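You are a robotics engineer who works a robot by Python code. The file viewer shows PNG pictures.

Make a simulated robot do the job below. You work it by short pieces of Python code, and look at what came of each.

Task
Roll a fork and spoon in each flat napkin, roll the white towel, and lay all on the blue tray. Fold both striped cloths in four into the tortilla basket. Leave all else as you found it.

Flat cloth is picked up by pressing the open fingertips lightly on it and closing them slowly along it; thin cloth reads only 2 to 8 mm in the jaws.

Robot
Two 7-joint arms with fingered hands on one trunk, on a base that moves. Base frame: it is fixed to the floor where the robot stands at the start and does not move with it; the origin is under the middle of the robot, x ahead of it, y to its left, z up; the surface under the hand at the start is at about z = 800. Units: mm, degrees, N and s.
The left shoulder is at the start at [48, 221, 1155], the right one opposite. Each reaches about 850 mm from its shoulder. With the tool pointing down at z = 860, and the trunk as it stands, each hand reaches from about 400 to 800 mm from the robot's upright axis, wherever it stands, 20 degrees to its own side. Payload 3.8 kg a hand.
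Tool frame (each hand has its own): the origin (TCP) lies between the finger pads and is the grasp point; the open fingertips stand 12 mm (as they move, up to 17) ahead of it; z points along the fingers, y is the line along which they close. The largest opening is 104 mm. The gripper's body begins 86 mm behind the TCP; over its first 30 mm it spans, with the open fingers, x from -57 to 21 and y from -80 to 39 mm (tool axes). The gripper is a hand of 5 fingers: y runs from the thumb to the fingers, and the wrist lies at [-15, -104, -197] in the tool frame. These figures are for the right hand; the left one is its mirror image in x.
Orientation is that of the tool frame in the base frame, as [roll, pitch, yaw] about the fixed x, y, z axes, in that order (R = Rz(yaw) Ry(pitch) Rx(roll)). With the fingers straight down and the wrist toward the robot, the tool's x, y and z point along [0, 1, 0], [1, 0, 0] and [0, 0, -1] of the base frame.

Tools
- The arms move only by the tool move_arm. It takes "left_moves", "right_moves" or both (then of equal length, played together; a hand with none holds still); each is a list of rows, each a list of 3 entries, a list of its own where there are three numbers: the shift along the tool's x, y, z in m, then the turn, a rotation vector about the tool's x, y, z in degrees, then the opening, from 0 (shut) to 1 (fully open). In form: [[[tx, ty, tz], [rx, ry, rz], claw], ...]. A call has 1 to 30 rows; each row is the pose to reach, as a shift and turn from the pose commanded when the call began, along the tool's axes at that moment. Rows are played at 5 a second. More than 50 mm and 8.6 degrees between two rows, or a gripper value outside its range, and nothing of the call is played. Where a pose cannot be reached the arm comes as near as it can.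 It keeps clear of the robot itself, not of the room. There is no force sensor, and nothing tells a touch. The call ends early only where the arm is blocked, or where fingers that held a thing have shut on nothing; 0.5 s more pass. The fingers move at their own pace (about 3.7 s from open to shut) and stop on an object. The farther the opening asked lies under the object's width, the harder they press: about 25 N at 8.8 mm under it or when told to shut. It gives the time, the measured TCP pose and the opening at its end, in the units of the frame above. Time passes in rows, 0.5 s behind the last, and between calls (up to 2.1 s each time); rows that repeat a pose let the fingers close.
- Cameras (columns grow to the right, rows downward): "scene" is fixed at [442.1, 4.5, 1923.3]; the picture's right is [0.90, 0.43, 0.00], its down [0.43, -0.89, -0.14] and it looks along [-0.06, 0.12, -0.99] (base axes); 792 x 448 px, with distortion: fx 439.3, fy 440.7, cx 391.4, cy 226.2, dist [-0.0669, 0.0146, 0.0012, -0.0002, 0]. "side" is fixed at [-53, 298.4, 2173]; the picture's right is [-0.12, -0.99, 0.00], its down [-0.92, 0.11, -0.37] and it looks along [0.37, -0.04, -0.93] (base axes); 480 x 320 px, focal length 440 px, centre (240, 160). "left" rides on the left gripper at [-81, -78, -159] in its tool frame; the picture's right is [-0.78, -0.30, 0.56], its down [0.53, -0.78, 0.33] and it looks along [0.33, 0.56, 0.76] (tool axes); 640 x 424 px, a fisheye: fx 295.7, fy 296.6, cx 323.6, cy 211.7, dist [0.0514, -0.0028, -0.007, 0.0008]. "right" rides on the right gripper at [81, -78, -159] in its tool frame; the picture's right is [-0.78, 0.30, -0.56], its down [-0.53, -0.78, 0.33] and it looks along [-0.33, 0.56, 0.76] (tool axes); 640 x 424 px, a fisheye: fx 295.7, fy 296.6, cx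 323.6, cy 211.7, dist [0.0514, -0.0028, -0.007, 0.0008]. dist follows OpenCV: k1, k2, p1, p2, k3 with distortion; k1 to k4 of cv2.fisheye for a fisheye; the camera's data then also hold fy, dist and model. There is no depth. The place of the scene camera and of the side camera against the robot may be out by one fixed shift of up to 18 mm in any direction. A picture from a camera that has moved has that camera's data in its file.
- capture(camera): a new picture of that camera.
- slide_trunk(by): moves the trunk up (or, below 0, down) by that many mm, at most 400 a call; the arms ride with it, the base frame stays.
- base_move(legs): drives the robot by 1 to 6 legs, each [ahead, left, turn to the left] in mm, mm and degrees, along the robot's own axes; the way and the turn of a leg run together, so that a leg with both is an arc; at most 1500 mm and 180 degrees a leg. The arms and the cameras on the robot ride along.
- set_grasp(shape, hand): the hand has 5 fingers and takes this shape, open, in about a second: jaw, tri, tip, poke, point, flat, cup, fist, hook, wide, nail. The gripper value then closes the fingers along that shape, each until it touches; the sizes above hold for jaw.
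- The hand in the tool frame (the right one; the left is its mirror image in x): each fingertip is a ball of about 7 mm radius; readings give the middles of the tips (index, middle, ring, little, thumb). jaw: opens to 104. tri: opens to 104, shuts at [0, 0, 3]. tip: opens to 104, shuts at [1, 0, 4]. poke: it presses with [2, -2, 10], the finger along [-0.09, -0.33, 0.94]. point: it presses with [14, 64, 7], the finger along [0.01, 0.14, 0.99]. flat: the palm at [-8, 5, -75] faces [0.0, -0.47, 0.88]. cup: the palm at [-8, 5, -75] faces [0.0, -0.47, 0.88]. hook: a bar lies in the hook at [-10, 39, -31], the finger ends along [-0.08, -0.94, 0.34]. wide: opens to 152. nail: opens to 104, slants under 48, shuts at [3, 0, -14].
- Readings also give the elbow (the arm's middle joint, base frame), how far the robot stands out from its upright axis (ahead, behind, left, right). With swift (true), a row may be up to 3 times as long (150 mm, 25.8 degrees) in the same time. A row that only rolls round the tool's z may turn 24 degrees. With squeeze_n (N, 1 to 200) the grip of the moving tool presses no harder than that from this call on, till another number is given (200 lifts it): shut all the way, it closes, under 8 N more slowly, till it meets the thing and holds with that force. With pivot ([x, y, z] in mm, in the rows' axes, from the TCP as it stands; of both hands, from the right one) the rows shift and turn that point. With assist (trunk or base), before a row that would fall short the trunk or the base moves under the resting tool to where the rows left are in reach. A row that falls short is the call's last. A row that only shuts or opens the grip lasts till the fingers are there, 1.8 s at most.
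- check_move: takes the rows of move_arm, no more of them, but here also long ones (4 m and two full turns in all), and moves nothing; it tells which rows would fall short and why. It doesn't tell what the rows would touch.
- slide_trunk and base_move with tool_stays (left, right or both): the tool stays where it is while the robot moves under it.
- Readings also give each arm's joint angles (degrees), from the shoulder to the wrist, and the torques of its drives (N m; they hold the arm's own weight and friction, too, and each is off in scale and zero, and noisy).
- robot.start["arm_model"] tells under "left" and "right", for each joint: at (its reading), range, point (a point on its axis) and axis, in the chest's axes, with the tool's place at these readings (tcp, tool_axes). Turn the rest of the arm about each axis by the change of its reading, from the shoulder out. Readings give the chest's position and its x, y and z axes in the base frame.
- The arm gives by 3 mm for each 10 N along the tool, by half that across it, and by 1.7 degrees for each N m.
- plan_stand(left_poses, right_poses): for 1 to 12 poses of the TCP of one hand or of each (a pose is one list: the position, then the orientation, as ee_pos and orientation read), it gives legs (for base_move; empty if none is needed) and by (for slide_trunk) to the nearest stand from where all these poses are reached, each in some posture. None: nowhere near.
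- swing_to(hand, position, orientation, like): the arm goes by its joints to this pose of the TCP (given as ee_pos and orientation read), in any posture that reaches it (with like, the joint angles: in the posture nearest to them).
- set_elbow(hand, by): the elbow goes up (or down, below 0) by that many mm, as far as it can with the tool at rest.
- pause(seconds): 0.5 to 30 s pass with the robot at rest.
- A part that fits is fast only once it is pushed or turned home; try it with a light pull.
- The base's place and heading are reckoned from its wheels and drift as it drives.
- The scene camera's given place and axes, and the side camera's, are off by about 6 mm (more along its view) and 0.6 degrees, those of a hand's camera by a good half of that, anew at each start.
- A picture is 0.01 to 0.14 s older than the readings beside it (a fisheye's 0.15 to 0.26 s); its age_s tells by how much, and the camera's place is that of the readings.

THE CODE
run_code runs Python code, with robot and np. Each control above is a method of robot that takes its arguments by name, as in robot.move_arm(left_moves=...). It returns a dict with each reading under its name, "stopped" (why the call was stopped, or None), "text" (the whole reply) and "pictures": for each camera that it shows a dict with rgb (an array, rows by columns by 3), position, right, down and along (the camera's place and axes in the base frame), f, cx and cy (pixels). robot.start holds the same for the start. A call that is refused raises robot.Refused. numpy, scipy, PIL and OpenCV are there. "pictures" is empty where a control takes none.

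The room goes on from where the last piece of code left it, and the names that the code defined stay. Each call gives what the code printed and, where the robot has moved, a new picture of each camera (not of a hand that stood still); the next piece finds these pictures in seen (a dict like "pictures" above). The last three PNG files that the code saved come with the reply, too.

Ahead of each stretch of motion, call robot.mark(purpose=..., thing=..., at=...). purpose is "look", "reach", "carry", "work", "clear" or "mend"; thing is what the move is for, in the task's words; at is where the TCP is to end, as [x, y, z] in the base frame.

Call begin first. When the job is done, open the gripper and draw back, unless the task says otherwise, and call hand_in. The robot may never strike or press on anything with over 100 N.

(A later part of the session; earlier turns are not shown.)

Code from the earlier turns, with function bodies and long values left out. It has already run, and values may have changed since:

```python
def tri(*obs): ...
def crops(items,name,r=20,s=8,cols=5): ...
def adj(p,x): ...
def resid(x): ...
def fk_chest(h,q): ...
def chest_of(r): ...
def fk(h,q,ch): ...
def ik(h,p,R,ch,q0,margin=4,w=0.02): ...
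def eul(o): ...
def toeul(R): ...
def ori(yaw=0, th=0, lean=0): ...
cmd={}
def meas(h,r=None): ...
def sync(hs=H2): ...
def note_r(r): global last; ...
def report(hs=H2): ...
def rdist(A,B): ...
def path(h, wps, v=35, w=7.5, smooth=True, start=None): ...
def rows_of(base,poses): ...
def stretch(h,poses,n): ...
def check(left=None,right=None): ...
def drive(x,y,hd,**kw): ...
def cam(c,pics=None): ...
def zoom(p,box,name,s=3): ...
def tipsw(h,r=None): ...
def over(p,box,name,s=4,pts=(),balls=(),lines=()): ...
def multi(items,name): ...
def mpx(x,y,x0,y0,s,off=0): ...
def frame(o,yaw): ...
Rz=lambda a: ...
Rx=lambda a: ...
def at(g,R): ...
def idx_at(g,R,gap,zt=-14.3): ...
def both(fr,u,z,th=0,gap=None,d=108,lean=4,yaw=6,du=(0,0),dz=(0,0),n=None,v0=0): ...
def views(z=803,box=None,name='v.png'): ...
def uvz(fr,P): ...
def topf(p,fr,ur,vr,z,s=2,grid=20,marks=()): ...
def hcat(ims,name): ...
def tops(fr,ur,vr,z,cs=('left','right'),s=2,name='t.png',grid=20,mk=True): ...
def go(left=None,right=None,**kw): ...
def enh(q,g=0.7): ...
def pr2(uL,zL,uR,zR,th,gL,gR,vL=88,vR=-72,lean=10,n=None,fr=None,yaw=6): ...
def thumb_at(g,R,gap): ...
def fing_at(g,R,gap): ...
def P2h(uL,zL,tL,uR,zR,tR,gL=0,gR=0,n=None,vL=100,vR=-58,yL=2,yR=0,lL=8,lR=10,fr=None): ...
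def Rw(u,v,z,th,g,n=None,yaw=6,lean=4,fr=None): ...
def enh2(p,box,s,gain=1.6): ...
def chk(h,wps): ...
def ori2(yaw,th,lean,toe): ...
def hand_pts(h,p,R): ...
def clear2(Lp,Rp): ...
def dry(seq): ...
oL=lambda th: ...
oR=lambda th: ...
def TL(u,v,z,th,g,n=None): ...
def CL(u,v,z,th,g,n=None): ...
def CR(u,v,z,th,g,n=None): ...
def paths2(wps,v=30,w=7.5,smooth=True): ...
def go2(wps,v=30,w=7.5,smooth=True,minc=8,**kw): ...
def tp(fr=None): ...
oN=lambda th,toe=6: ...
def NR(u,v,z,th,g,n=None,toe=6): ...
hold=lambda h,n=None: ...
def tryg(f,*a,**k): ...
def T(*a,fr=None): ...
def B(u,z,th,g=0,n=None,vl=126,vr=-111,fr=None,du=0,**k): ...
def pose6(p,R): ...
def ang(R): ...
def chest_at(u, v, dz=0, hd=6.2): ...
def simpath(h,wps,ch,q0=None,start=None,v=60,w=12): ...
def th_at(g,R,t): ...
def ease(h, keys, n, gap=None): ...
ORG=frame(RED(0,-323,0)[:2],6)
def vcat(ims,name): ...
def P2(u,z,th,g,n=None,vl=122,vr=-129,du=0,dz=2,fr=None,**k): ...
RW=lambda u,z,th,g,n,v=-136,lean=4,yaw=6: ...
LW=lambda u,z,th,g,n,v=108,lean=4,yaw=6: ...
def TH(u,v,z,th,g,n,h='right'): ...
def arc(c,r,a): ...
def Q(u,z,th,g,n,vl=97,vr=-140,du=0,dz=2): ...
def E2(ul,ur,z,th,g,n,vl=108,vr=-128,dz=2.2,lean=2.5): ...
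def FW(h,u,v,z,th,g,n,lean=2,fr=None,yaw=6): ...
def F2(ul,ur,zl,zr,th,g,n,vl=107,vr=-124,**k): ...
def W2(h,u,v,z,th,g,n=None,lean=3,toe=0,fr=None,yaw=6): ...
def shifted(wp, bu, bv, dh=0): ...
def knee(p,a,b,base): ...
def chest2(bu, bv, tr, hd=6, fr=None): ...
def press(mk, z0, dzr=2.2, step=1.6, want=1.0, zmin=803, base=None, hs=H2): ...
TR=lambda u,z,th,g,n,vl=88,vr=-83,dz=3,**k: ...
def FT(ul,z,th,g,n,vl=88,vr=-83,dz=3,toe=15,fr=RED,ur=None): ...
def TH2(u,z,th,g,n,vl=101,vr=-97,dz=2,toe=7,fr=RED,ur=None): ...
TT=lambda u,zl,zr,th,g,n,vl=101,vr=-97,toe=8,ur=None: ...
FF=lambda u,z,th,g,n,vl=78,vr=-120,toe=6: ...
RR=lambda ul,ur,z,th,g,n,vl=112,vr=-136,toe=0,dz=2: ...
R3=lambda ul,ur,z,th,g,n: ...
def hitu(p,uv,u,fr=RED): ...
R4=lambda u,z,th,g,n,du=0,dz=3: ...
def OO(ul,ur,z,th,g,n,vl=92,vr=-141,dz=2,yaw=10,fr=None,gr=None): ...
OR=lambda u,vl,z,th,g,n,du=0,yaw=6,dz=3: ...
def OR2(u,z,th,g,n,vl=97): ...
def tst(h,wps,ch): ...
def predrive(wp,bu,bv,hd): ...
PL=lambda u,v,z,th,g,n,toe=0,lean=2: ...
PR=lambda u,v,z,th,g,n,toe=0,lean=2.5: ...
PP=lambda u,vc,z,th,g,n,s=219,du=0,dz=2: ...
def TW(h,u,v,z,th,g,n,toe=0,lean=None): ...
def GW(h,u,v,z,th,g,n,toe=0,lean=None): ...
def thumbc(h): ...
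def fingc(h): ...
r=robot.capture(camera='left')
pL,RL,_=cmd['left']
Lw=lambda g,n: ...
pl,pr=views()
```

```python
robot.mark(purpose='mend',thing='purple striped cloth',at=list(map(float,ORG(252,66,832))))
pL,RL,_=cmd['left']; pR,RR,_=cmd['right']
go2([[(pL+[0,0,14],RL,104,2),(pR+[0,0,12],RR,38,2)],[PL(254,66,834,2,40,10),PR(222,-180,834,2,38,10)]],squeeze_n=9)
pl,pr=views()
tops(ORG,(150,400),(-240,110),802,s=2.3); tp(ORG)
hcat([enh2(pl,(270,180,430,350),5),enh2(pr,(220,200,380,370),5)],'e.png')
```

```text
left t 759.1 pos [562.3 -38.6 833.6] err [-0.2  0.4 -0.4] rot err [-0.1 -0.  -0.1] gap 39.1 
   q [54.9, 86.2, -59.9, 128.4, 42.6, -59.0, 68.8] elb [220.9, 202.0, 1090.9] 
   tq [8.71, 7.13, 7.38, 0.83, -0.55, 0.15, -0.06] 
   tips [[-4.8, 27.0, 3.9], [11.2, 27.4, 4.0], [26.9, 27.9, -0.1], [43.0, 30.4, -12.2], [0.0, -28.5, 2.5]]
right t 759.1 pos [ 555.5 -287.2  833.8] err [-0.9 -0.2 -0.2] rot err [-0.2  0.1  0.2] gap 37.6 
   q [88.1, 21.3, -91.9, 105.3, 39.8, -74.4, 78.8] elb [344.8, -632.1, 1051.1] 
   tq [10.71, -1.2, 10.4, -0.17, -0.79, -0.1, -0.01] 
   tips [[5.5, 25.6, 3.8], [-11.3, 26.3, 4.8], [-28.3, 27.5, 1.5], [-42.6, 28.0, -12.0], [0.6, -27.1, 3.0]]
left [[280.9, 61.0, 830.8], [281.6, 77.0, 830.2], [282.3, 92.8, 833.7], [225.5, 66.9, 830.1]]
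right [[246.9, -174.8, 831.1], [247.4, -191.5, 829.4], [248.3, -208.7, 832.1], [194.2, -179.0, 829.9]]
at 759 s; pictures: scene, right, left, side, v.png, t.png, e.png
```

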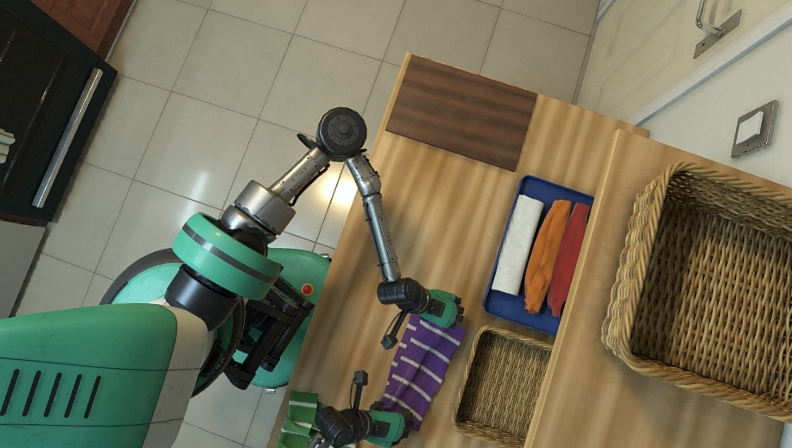

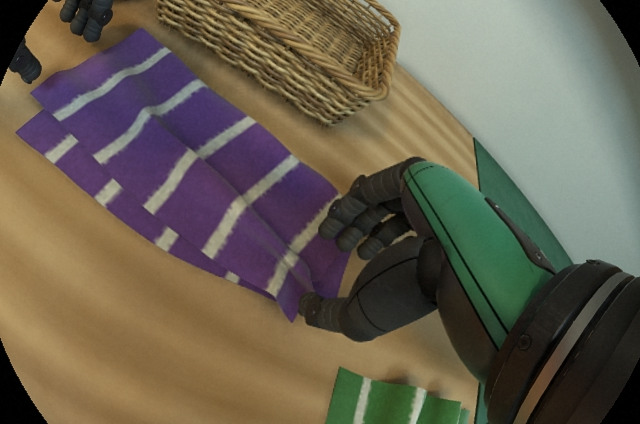

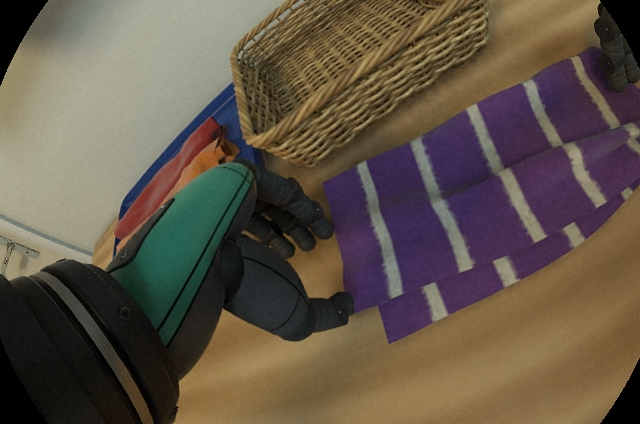

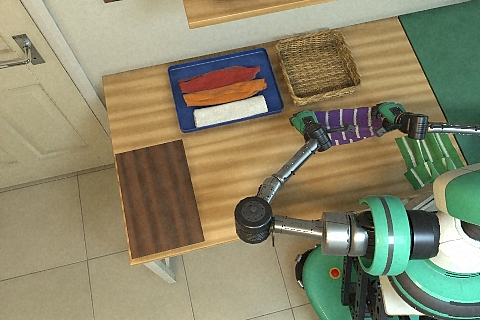

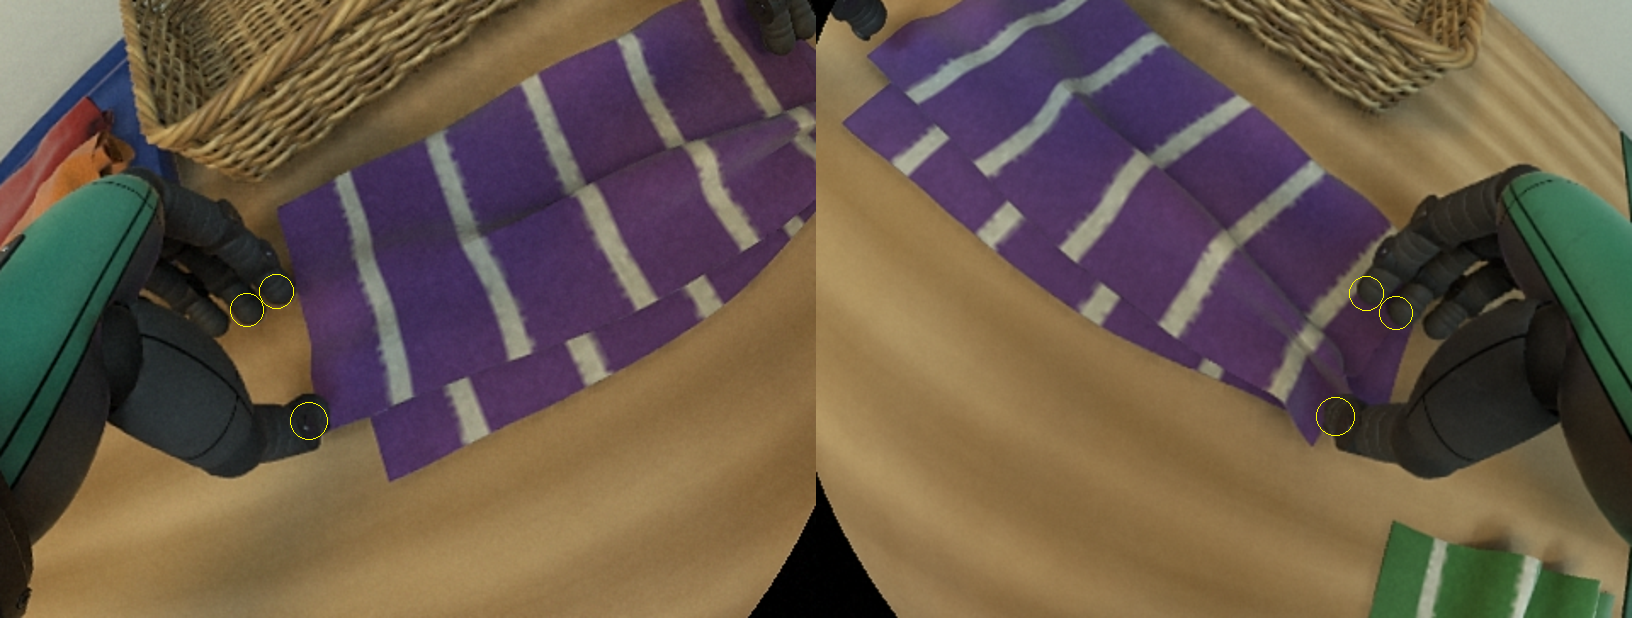

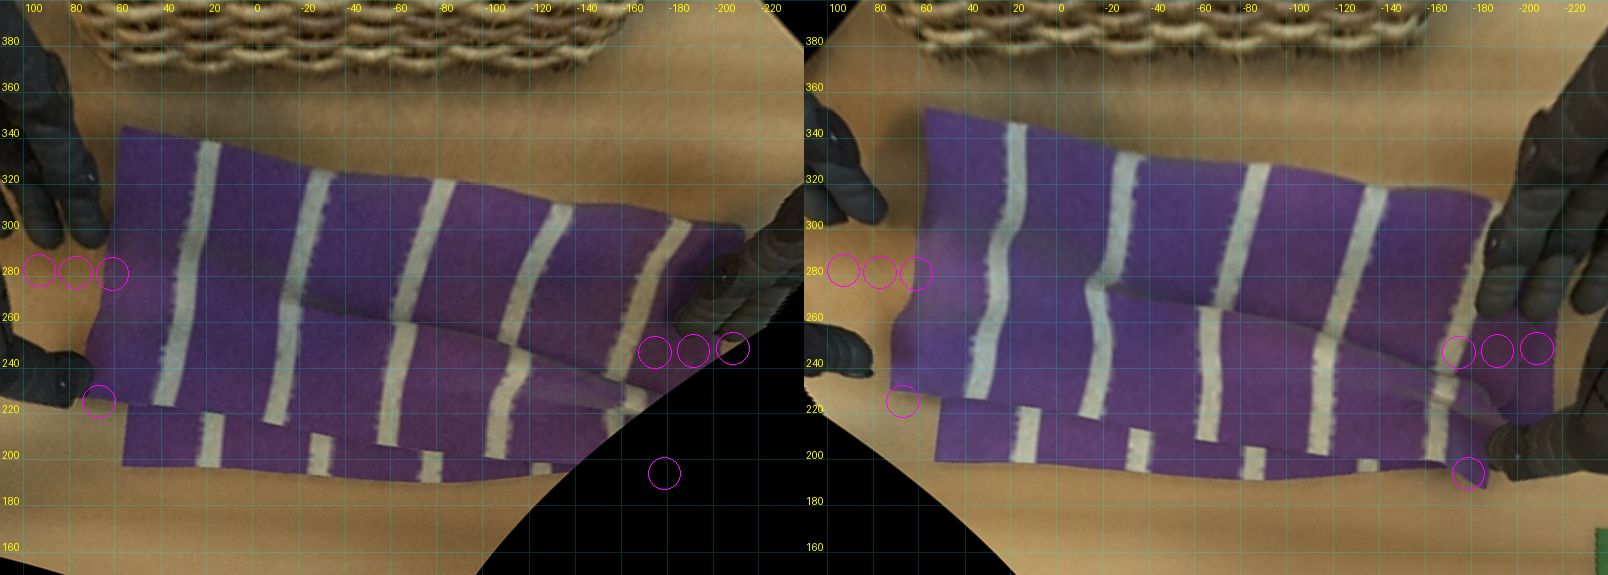

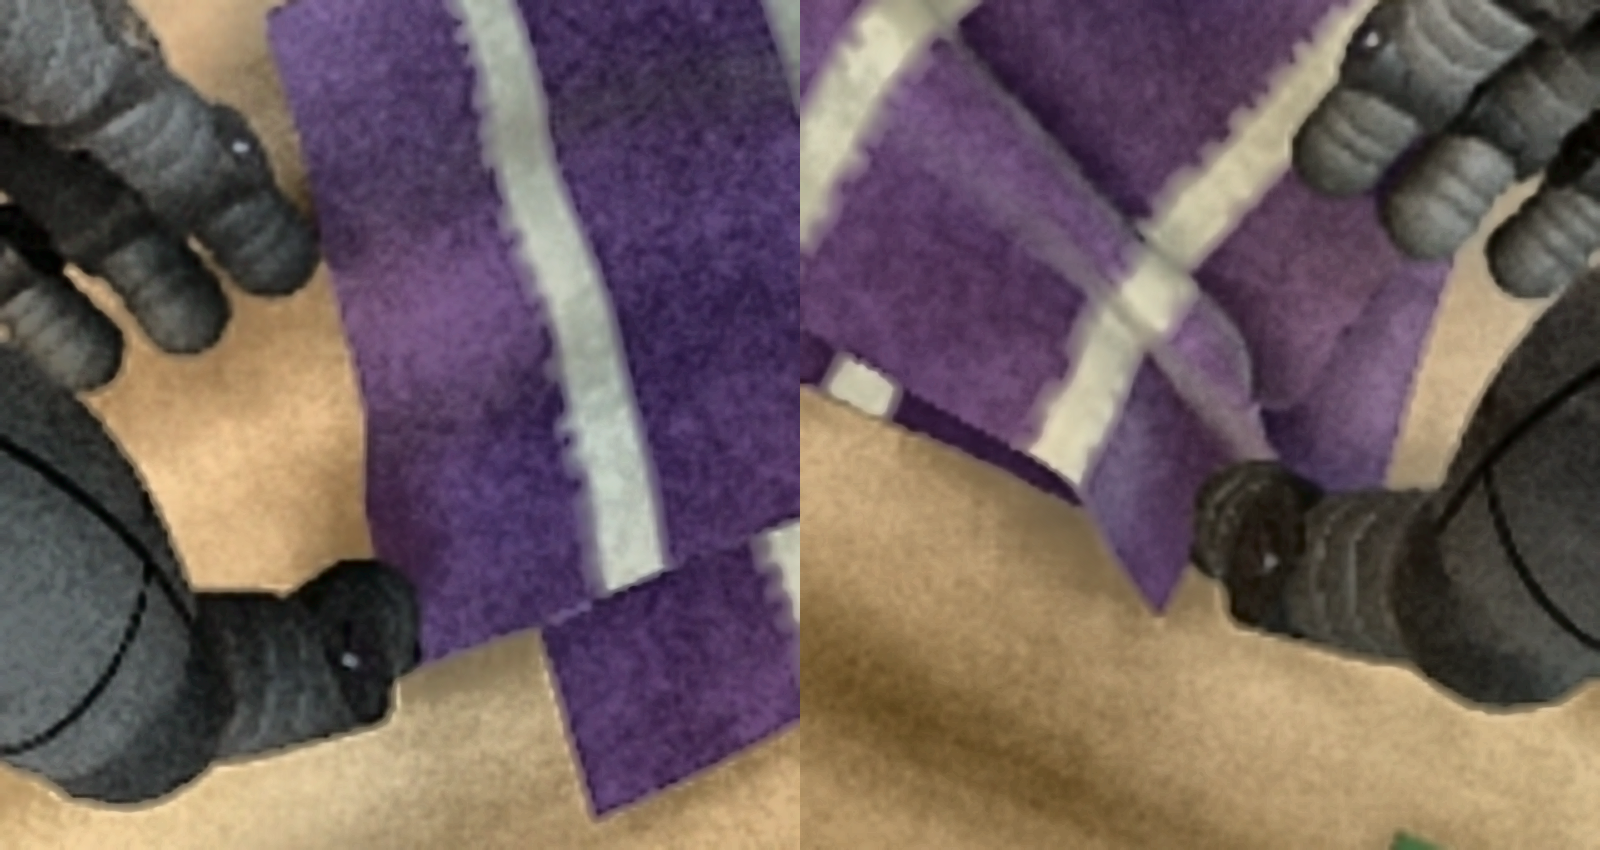

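```python
robot.mark(purpose='mend',thing='purple striped cloth',at=list(map(float,ORG(255,64,809))))
go2([[PL(255,64,813,1.5,32,2),PR(224,-176,818,1.5,38,2)],[PL(255,64,809.4,1.5,32,2),PR(224,-176,814,1.5,38,2)],[PL(255,64,809.4,1.5,0,6),PR(224,-176,814,1.5,0,6)]],squeeze_n=4,quiet=True)
report()
go2([[PL(255,64,809.4,1.5,0,3),PR(224,-176,814,1.5,0,3)],[PL(255,64,813,1.5,0,1),PR(224,-176,818,1.5,0,1)],[PL(258,60,845,2,0,4),PR(236,-180,849,2,0,4)]],squeeze_n=8)
pl,pr=views()
tops(ORG,(150,400),(-240,110),802,s=2.3); tp(ORG)
```

```text
left t 762.9 pos [562.9 -41.5 810. ] err [-0.8 -0.6  0.6] rot err [-0.2 -0.1 -0. ] gap 16.0 
   q [52.8, 84.1, -61.3, 126.5, 39.1, -57.6, 70.5] elb [225.9, 199.0, 1080.9] 
   tq [7.36, 7.15, 6.05, 0.9, -0.47, 0.03, -0.04] 
   tips [[-4.8, 13.0, 3.5], [11.2, 15.7, 3.6], [27.1, 11.4, 0.0], [43.1, 12.4, -12.4], [-0.7, -11.3, 1.8]]
right t 762.9 pos [ 557.4 -282.8  814. ] err [-0.5  0.1  0. ] rot err [-0.2 -0.4  0.2] gap 15.2 
   q [86.2, 20.1, -93.1, 103.2, 37.5, -72.9, 79.4] elb [345.0, -626.0, 1041.1] 
   tq [10.83, -1.27, 10.29, -0.14, -0.76, -0.13, 0.03] 
   tips [[6.3, 14.0, 4.0], [-11.1, 16.2, 2.4], [-28.3, 10.0, 1.5], [-42.9, 11.7, -12.3], [-0.4, -12.3, 3.4]]
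left t 765.1 pos [566.2 -44.3 845. ] err [-0.9  0.3  0. ] rot err [ 0.  -0.1 -0. ] gap 8.4 
   q [55.6, 85.0, -58.2, 128.3, 44.0, -61.4, 67.9] elb [224.9, 200.1, 1088.0] 
   tq [8.48, 6.11, 7.36, 0.6, -0.65, 0.25, -0.02] 
   tips [[-6.4, 9.0, 2.9], [10.7, 9.6, 3.5], [27.0, 5.7, 0.7], [41.4, 7.6, -11.9], [-1.0, -5.7, 0.2]]
right t 765.1 pos [ 569.2 -285.5  848.4] err [-1.1  0.1 -0.6] rot err [-0.1  0.1  0.2] gap 0.0 
   q [89.4, 20.2, -90.5, 102.6, 42.2, -74.1, 76.5] elb [348.1, -627.0, 1059.1] 
   tq [11.59, -1.07, 10.88, 0.04, -0.7, -0.17, -0.02] 
   tips [[6.9, 4.6, 4.8], [-11.1, 5.2, 5.5], [-27.1, -0.2, 0.8], [-42.4, 1.9, -12.0], [0.3, -8.1, 4.7]]
left [[266.1, 53.7, 842.7], [267.1, 70.8, 841.5], [263.4, 87.2, 843.6], [251.5, 59.5, 844.6]]
right [[239.8, -172.8, 844.0], [240.2, -190.7, 842.6], [234.4, -206.8, 846.5], [227.0, -179.2, 843.5]]
at 765 s; pictures: scene, right, left, side, v.png, t.png
```

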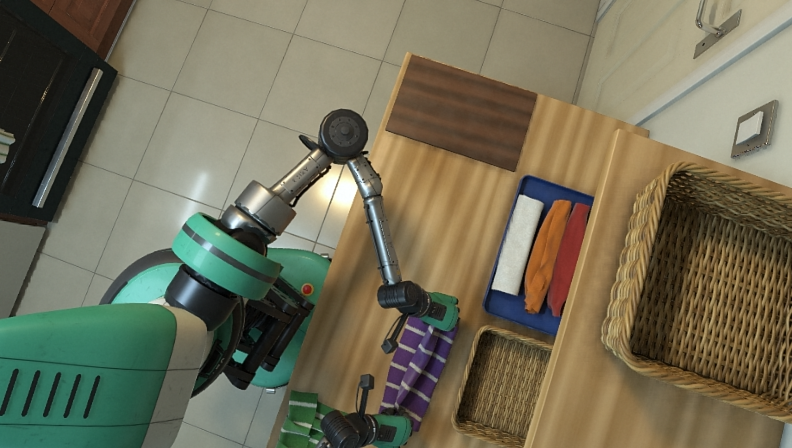

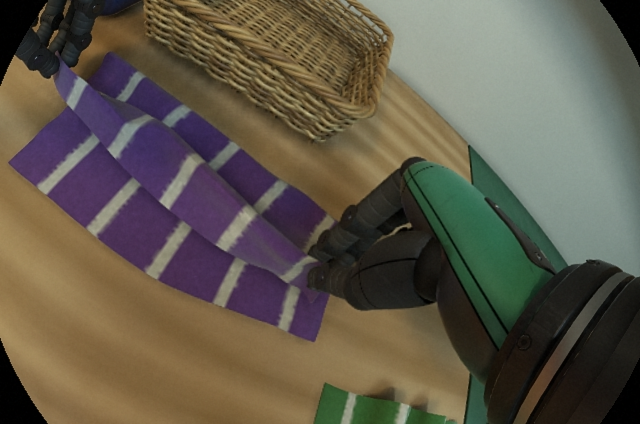

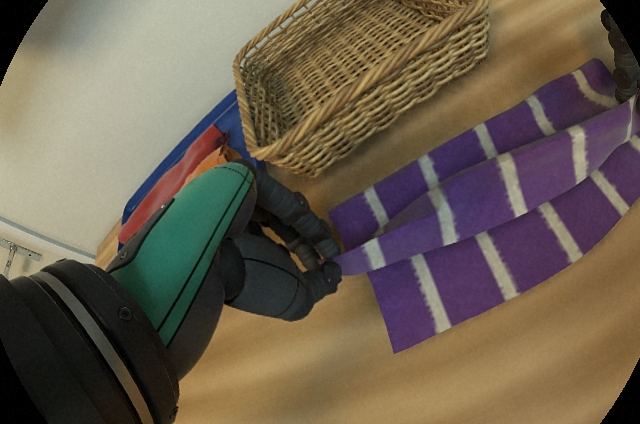

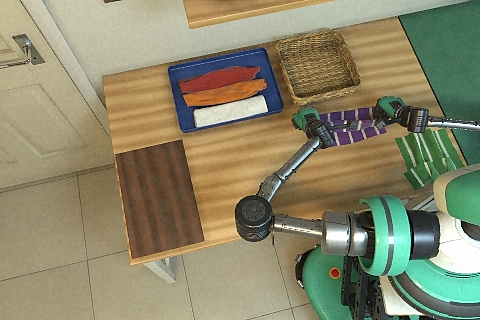

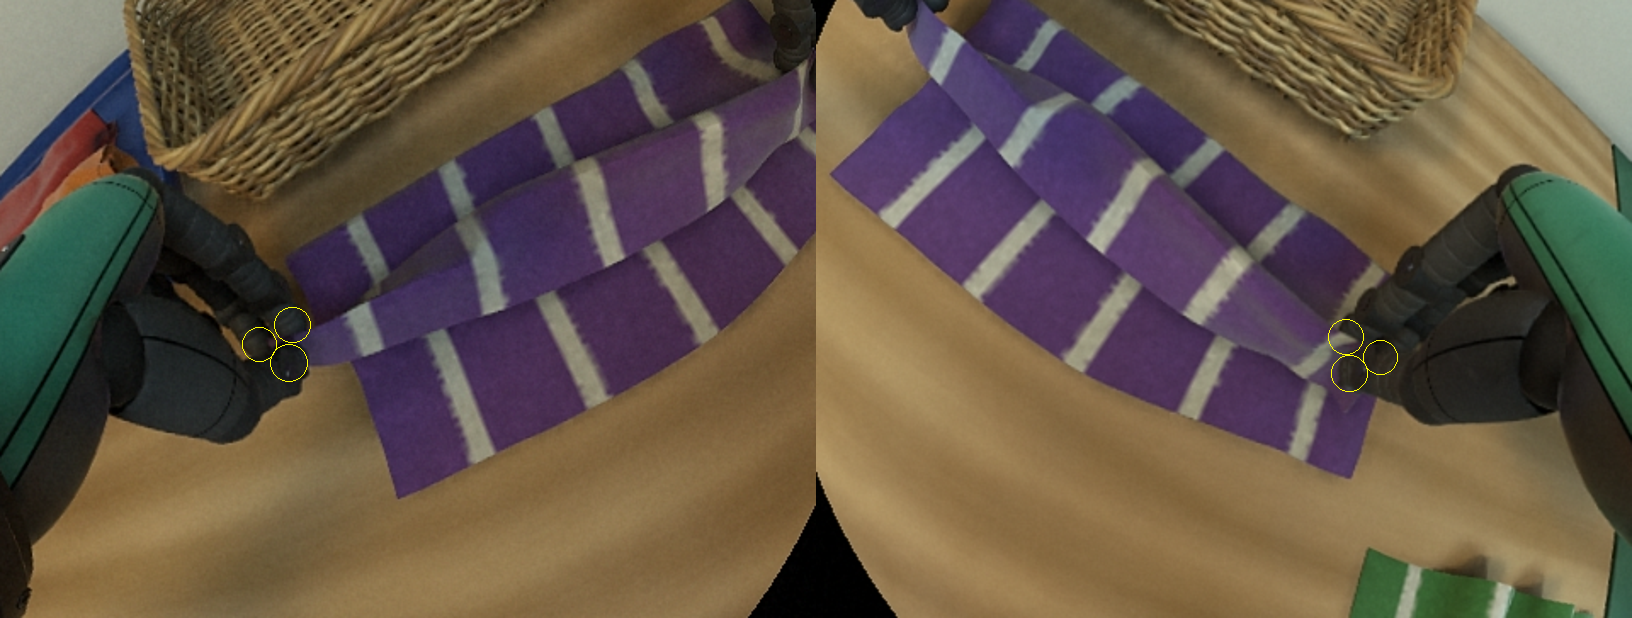

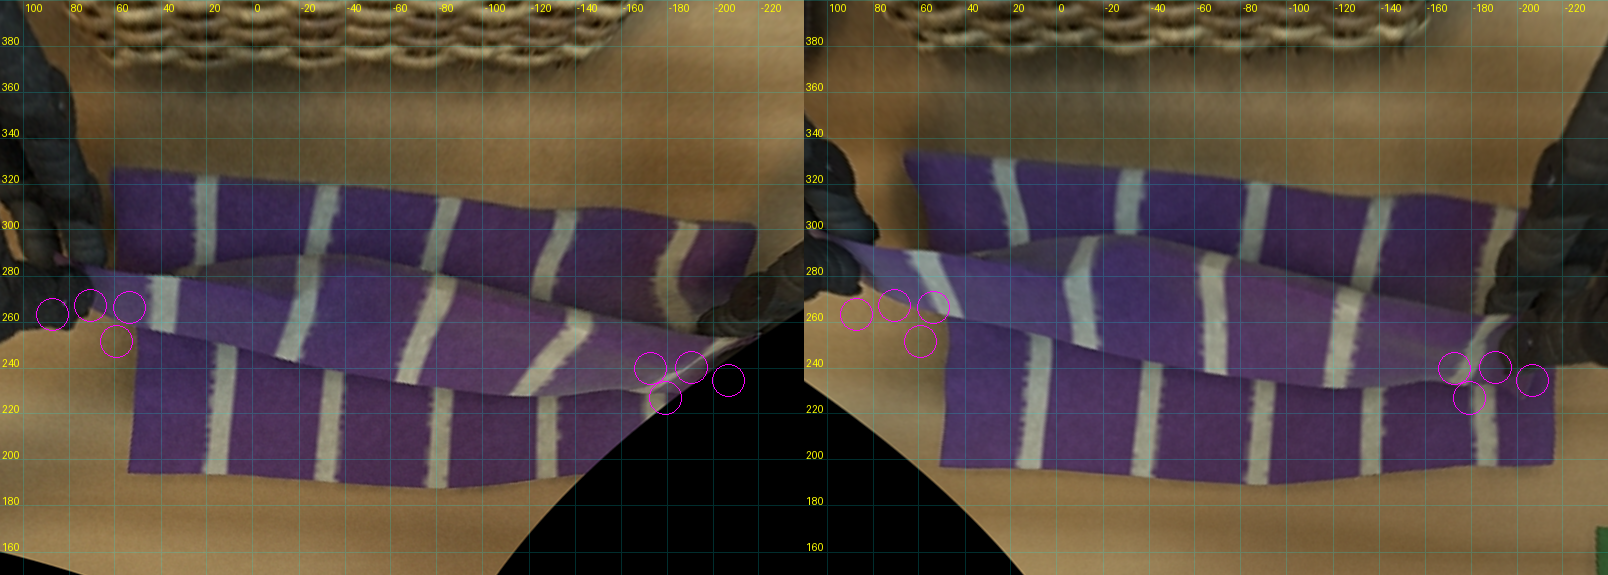

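```python
robot.mark(purpose='mend',thing='purple striped cloth',at=list(map(float,ORG(221,46,840))))
B2=lambda ul,zl,ur,zr,n,g=0,vl=46,vr=-191,th=2:[PL(ul,vl,zl,th,g,n),PR(ur,vr,zr,th,g,n)]
go2([B2(295,888,285,882,3,vl=50,vr=-187),B2(326,897,328,886,3),B2(290,886,295,877,3),B2(250,863,262,858,3),B2(221,840,238,842,3)],squeeze_n=8)
pl,pr=views()
tops(ORG,(150,400),(-240,110),802,s=2.3); tp(ORG)
```

```text
left t 768.6 pos [530.6 -63.  839.8] err [-1.1 -0.6 -0.2] rot err [ 0.  -0.1 -0. ] gap 6.8 
   q [55.2, 87.3, -60.7, 136.0, 39.7, -63.5, 74.6] elb [217.0, 203.1, 1093.9] 
   tq [8.06, 6.29, 6.59, 0.61, -0.6, 0.11, -0.05] 
   tips [[-5.9, 8.0, 3.5], [10.6, 9.3, 2.7], [27.3, 4.8, 0.5], [41.4, 7.6, -11.9], [-1.0, -5.7, 0.2]]
right t 768.6 pos [ 572.2 -296.4  842.3] err [-1.2 -0.1  0.3] rot err [-0.1 -0.   0.1] gap 0.0 
   q [88.9, 22.0, -90.6, 103.2, 41.6, -73.1, 75.9] elb [344.1, -636.0, 1054.9] 
   tq [11.13, -1.54, 10.69, -0.51, -0.68, -0.14, -0.01] 
   tips [[6.9, 4.6, 4.8], [-11.1, 5.2, 5.5], [-27.1, -0.2, 0.8], [-42.4, 1.9, -12.0], [0.3, -8.1, 4.7]]
left [[227.8, 39.3, 836.8], [229.4, 55.8, 837.1], [225.1, 72.7, 838.5], [214.1, 44.6, 839.4]]
right [[241.6, -183.9, 838.0], [242.0, -201.9, 836.5], [236.2, -218.0, 840.4], [228.8, -190.3, 837.3]]
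at 769 s; pictures: scene, right, left, side, v.png, t.png
```

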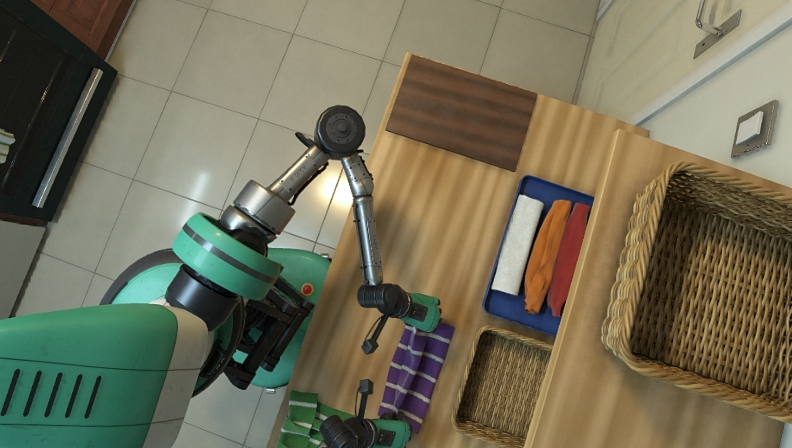

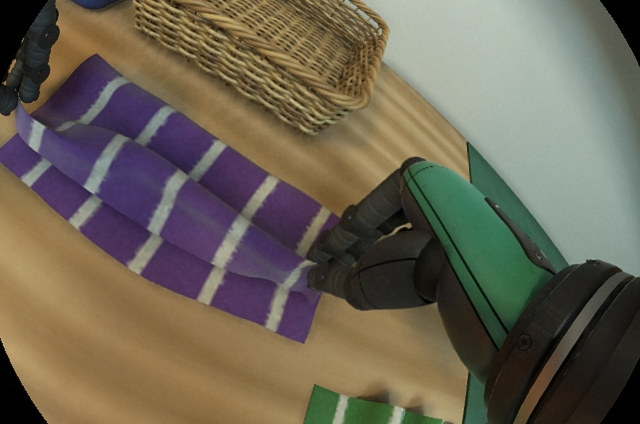

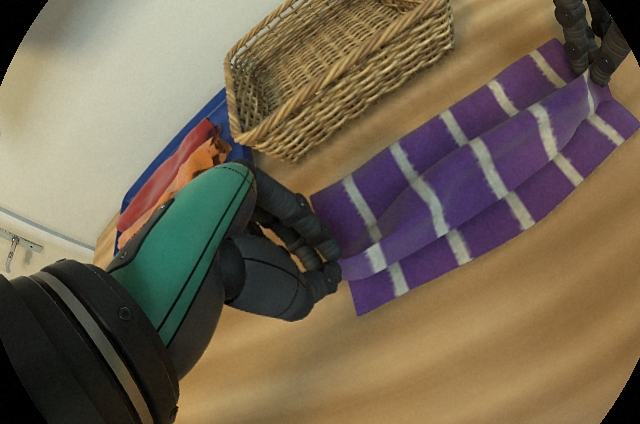

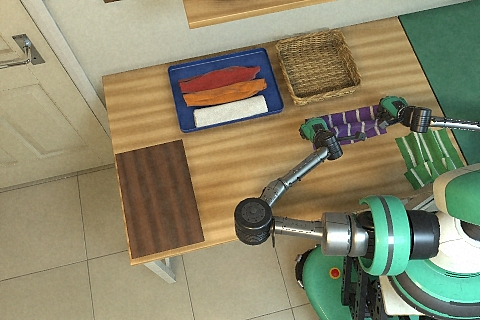

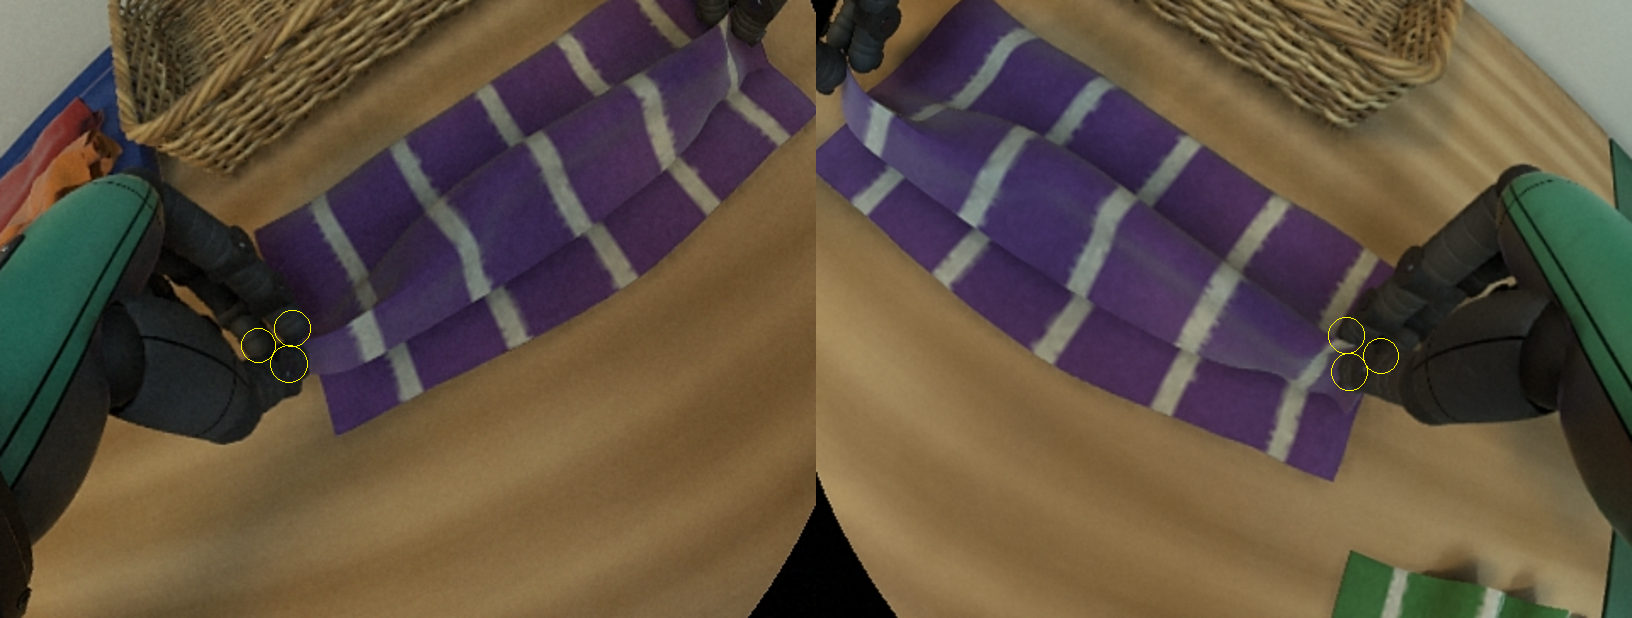

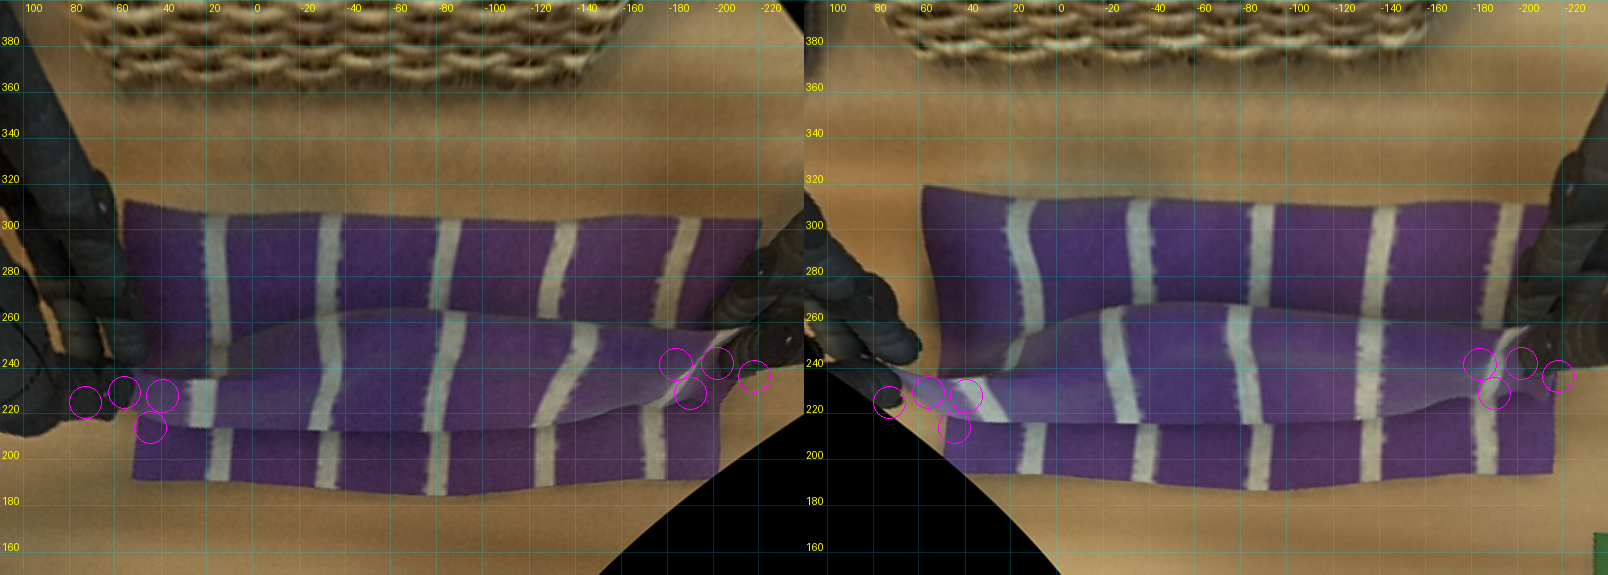

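```python
hcat([enh2(pl,(530,40,640,160),7),enh2(pr,(230,225,350,345),7)],'e.png')
V=lambda a,b: T((pl,(160+a[0]/1.7,60+a[1]/1.7)),(pr,((b[0]-816)/1.7,60+b[1]/1.7)),fr=ORG)
for a,b in [((735,90),(1298,380)),((670,165),(1190,348)),((587,228),(1080,292)),((480,298),(968,222)),((372,360),(872,152)),((712,208),(1163,413)),((628,280),(1043,362)),((517,343),(942,282)),((642,78),(1232,270)),((533,137),(1118,190)),((437,207),(1018,128)),((362,312),(884,106))]: print(a,V(a,b))
```

```text
(735, 90) (array([ 234.8, -191.9,  782.1]), array([2.2, 2.2]))
(670, 165) (array([ 227.5, -139.6,  773. ]), array([1.5, 1.5]))
(587, 228) (array([221.5, -84.5, 783.1]), array([1.3, 1.3]))
(480, 298) (array([218.8, -27.3, 789.6]), array([1.2, 1.2]))
(372, 360) (array([215.1,  25. , 801.4]), array([1.2, 1.2]))
(712, 208) (array([ 196.5, -140.9,  773.4]), array([0.5, 0.5]))
(628, 280) (array([189.8, -85.6, 782.5]), array([0.9, 0.9]))
(517, 343) (array([193.8, -31.3, 783.6]), array([0.1, 0.1]))
(642, 78) (array([ 246.2, -135.3,  822.7]), array([2.9, 2.9]))
(533, 137) (array([250.1, -80.7, 824.9]), array([1.9, 1.9]))
(437, 207) (array([249.4, -32.1, 823.6]), array([2.4, 2.4]))
(362, 312) (array([220.6,  11.9, 835.1]), array([1.7, 1.7]))
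at 769 s; pictures: e.png
```

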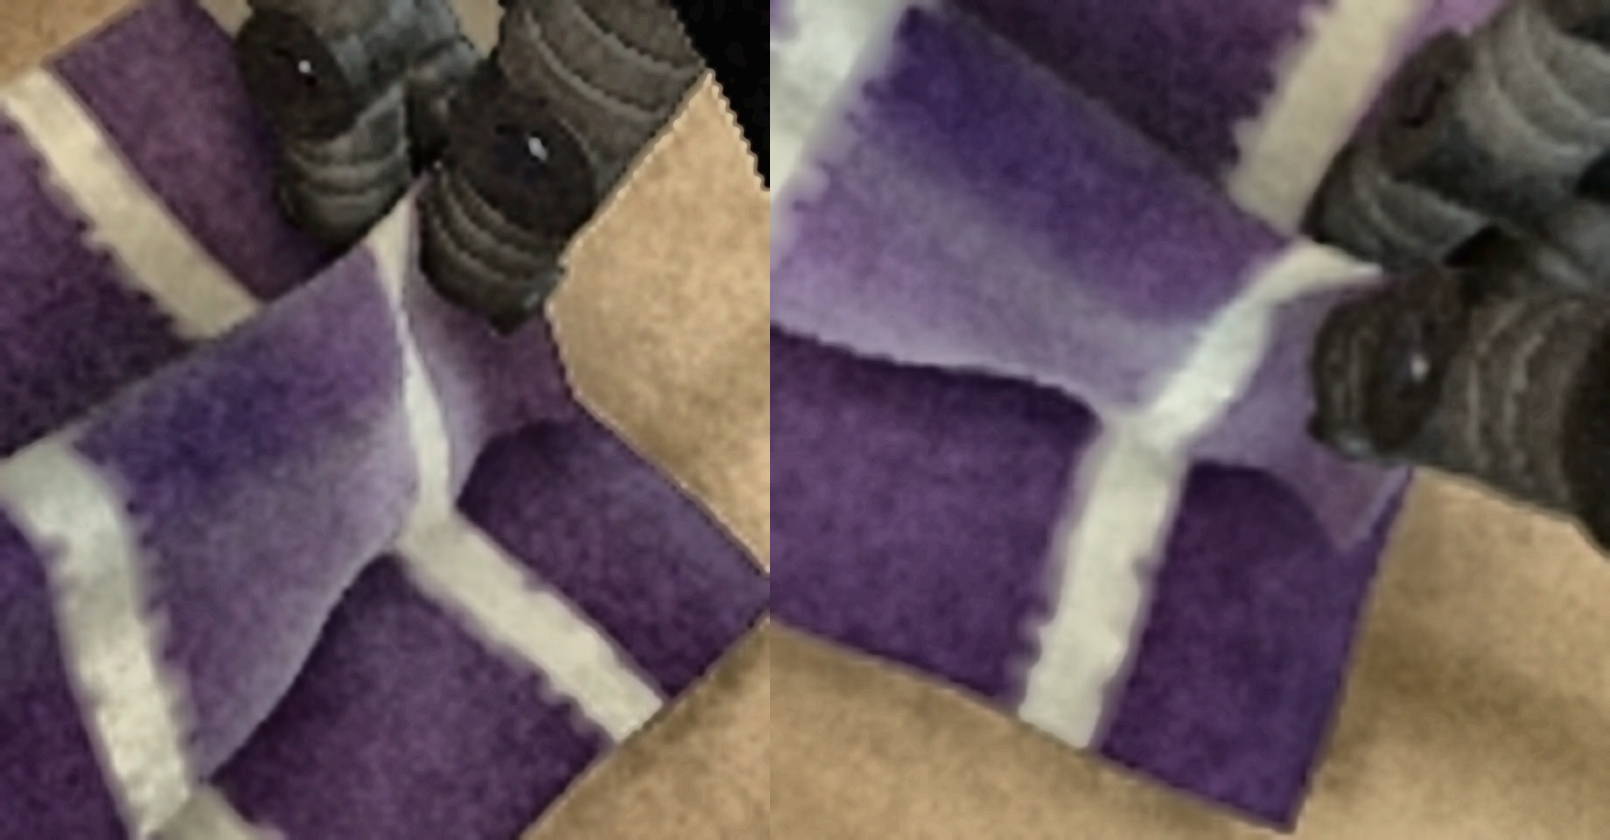

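```python
robot.mark(purpose='mend',thing='purple striped cloth',at=list(map(float,ORG(210,46,818))))
go2([B2(228,831,247,833,2),B2(233,819,254,821,2),B2(210,818,223,820,5)],squeeze_n=8)
pl,pr=views()
tops(ORG,(150,400),(-240,110),802,s=2.3); tp(ORG)
```

```text
left t 771.0 pos [520.1 -63.5 817.3] err [-0.7  0.  -0.7] rot err [ 0.  -0.1 -0. ] gap 6.8 
   q [51.9, 87.5, -62.6, 136.5, 34.4, -61.7, 78.0] elb [215.1, 204.2, 1092.1] 
   tq [7.26, 6.76, 6.53, 1.08, -0.57, 0.1, -0.06] 
   tips [[-5.9, 8.0, 3.5], [10.6, 9.3, 2.7], [27.3, 4.8, 0.5], [41.4, 7.6, -11.9], [-1.0, -5.7, 0.2]]
right t 771.0 pos [ 557.4 -298.3  819.9] err [-1.1 -0.4 -0.1] rot err [-0.2  0.1  0.2] gap 0.0 
   q [86.7, 23.1, -92.6, 105.4, 38.2, -72.6, 78.4] elb [338.9, -640.1, 1044.9] 
   tq [10.67, -1.33, 10.16, -0.35, -0.64, -0.15, -0.03] 
   tips [[6.9, 4.6, 4.8], [-11.1, 5.2, 5.5], [-27.1, -0.2, 0.8], [-42.4, 1.9, -12.0], [0.3, -8.1, 4.7]]
left [[217.3, 39.9, 814.3], [218.9, 56.4, 814.6], [214.6, 73.3, 816.0], [203.6, 45.2, 816.9]]
right [[226.7, -184.3, 815.5], [227.1, -202.2, 814.1], [221.4, -218.3, 818.0], [213.9, -190.7, 815.0]]
at 771 s; pictures: scene, right, left, side, v.png, t.png
```

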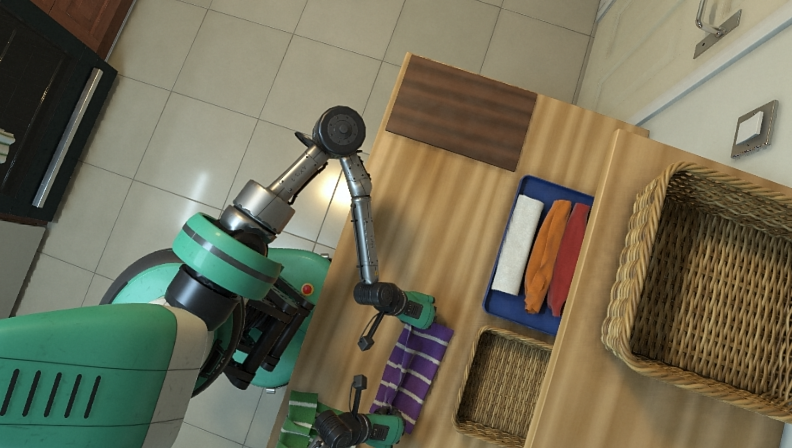

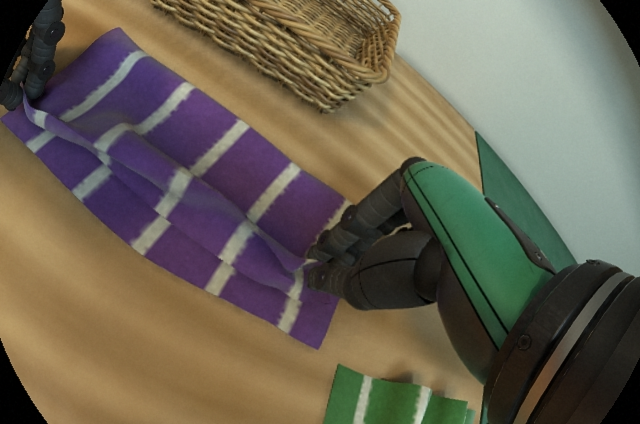

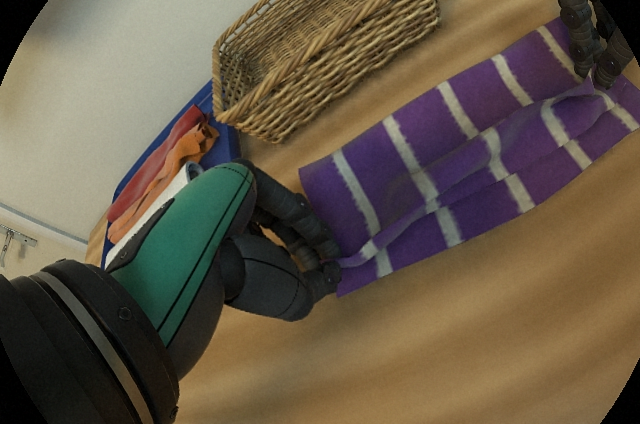

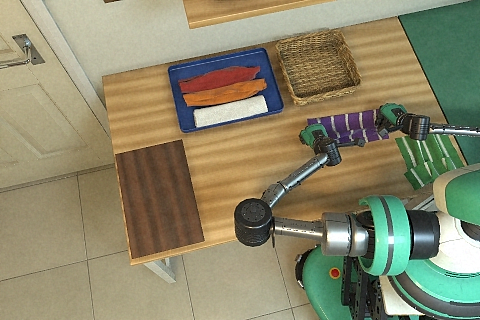

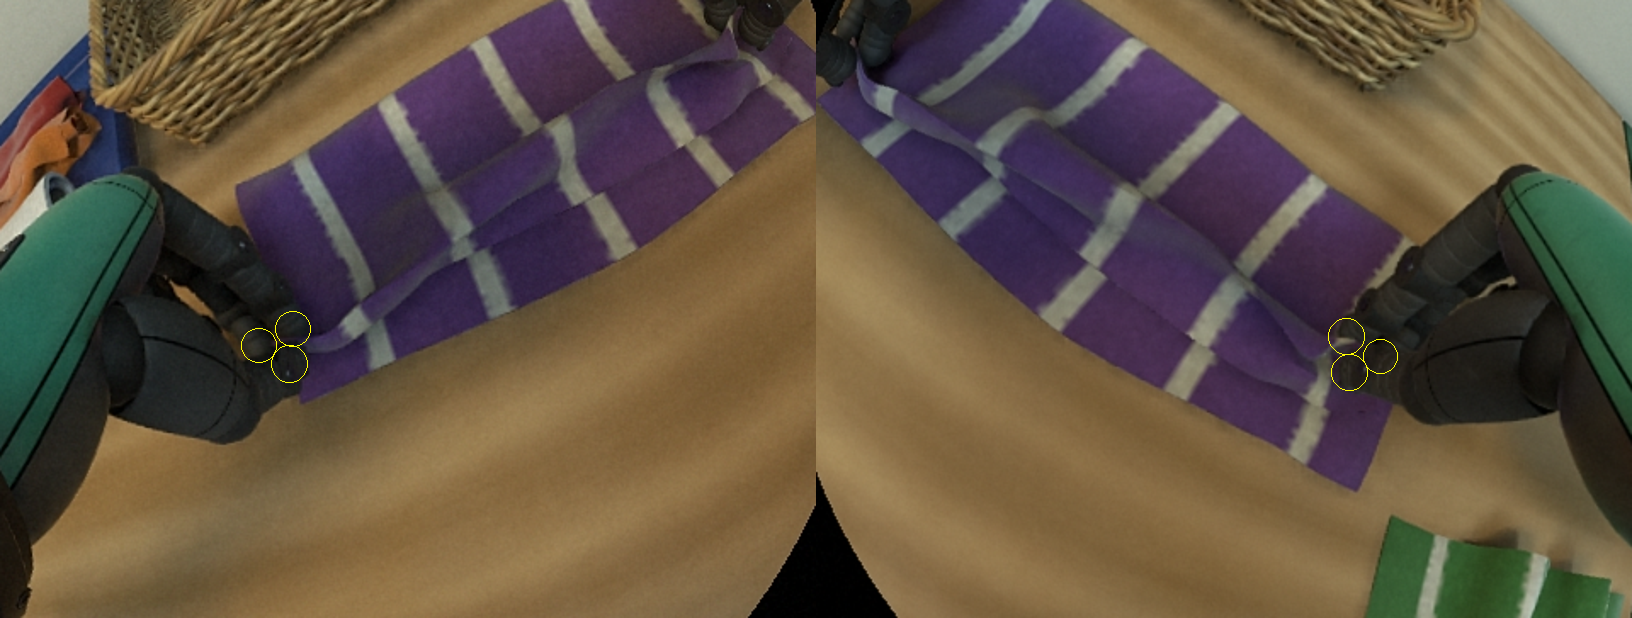

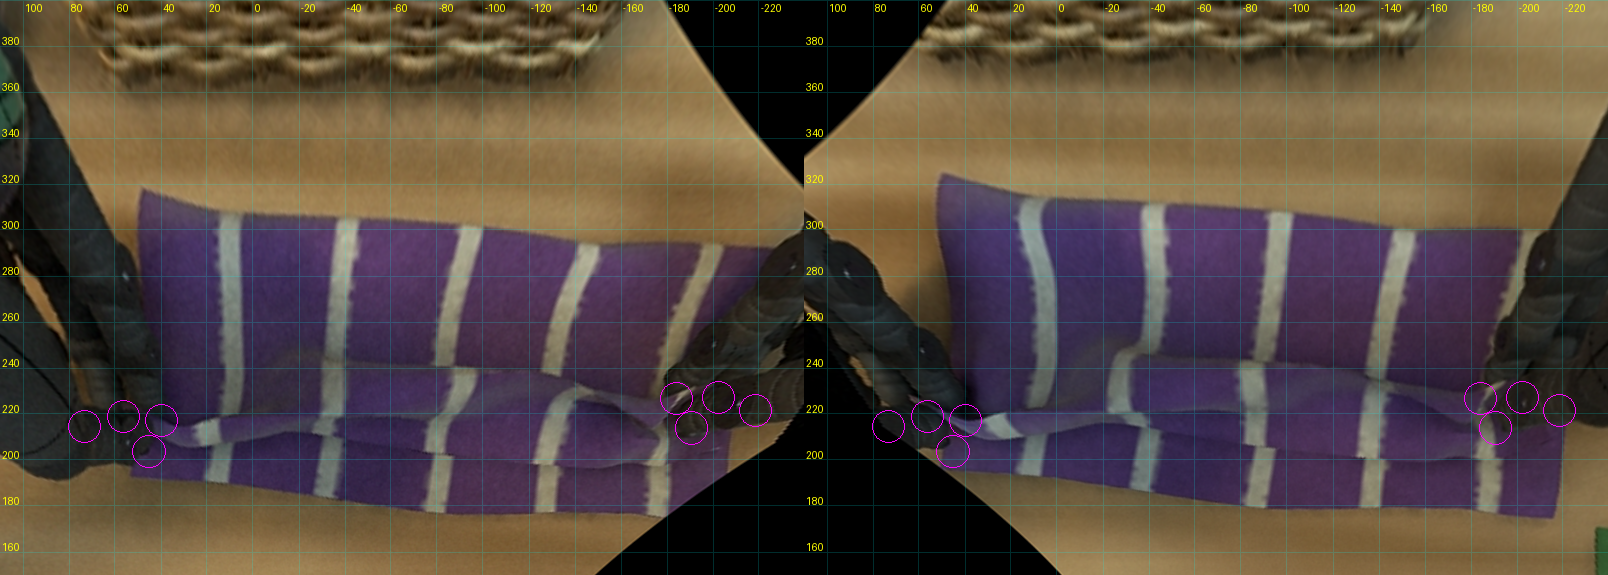

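```python
robot.mark(purpose='mend',thing='purple striped cloth',at=list(map(float,ORG(222,46,848))))
go2([B2(219,834,230,837,2,th=-7),B2(224,846,228,851,3,th=-20)],squeeze_n=8)
pl,pr=views()
tops(ORG,(150,400),(-240,110),802,s=2.3); tp(ORG)
```

```text
left t 772.9 pos [534.1 -62.4 846.3] err [-0.6 -0.3  0.3] rot err [-0. -0.  0.] gap 6.8 
   q [61.4, 75.6, -55.5, 119.5, 67.6, -79.9, 55.5] elb [262.2, 182.9, 1063.8] 
   tq [9.9, 5.85, 7.3, 0.94, -0.37, 0.19, -0.02] 
   tips [[-5.9, 8.0, 3.5], [10.6, 9.3, 2.7], [27.3, 4.8, 0.5], [41.4, 7.6, -11.9], [-1.0, -5.7, 0.2]]
right t 772.9 pos [ 562.4 -296.9  850.6] err [-1.1  0.5 -0.4] rot err [-0.  -0.   0.2] gap 0.0 
   q [91.1, 14.9, -85.4, 86.2, 67.3, -80.9, 60.1] elb [358.9, -602.2, 1066.9] 
   tq [12.04, -1.35, 9.98, -0.48, -0.5, -0.07, 0.0] 
   tips [[6.2, 4.6, 5.3], [-11.1, 5.2, 5.5], [-27.1, -0.2, 0.8], [-42.4, 1.9, -12.0], [0.3, -8.1, 4.7]]
left [[229.6, 39.6, 840.5], [231.2, 56.1, 840.2], [227.8, 72.9, 843.3], [217.9, 44.8, 848.1]]
right [[229.7, -184.1, 844.3], [229.7, -201.3, 843.2], [225.7, -217.5, 848.8], [217.8, -189.8, 849.0]]
at 773 s; pictures: scene, right, left, side, v.png, t.png
```

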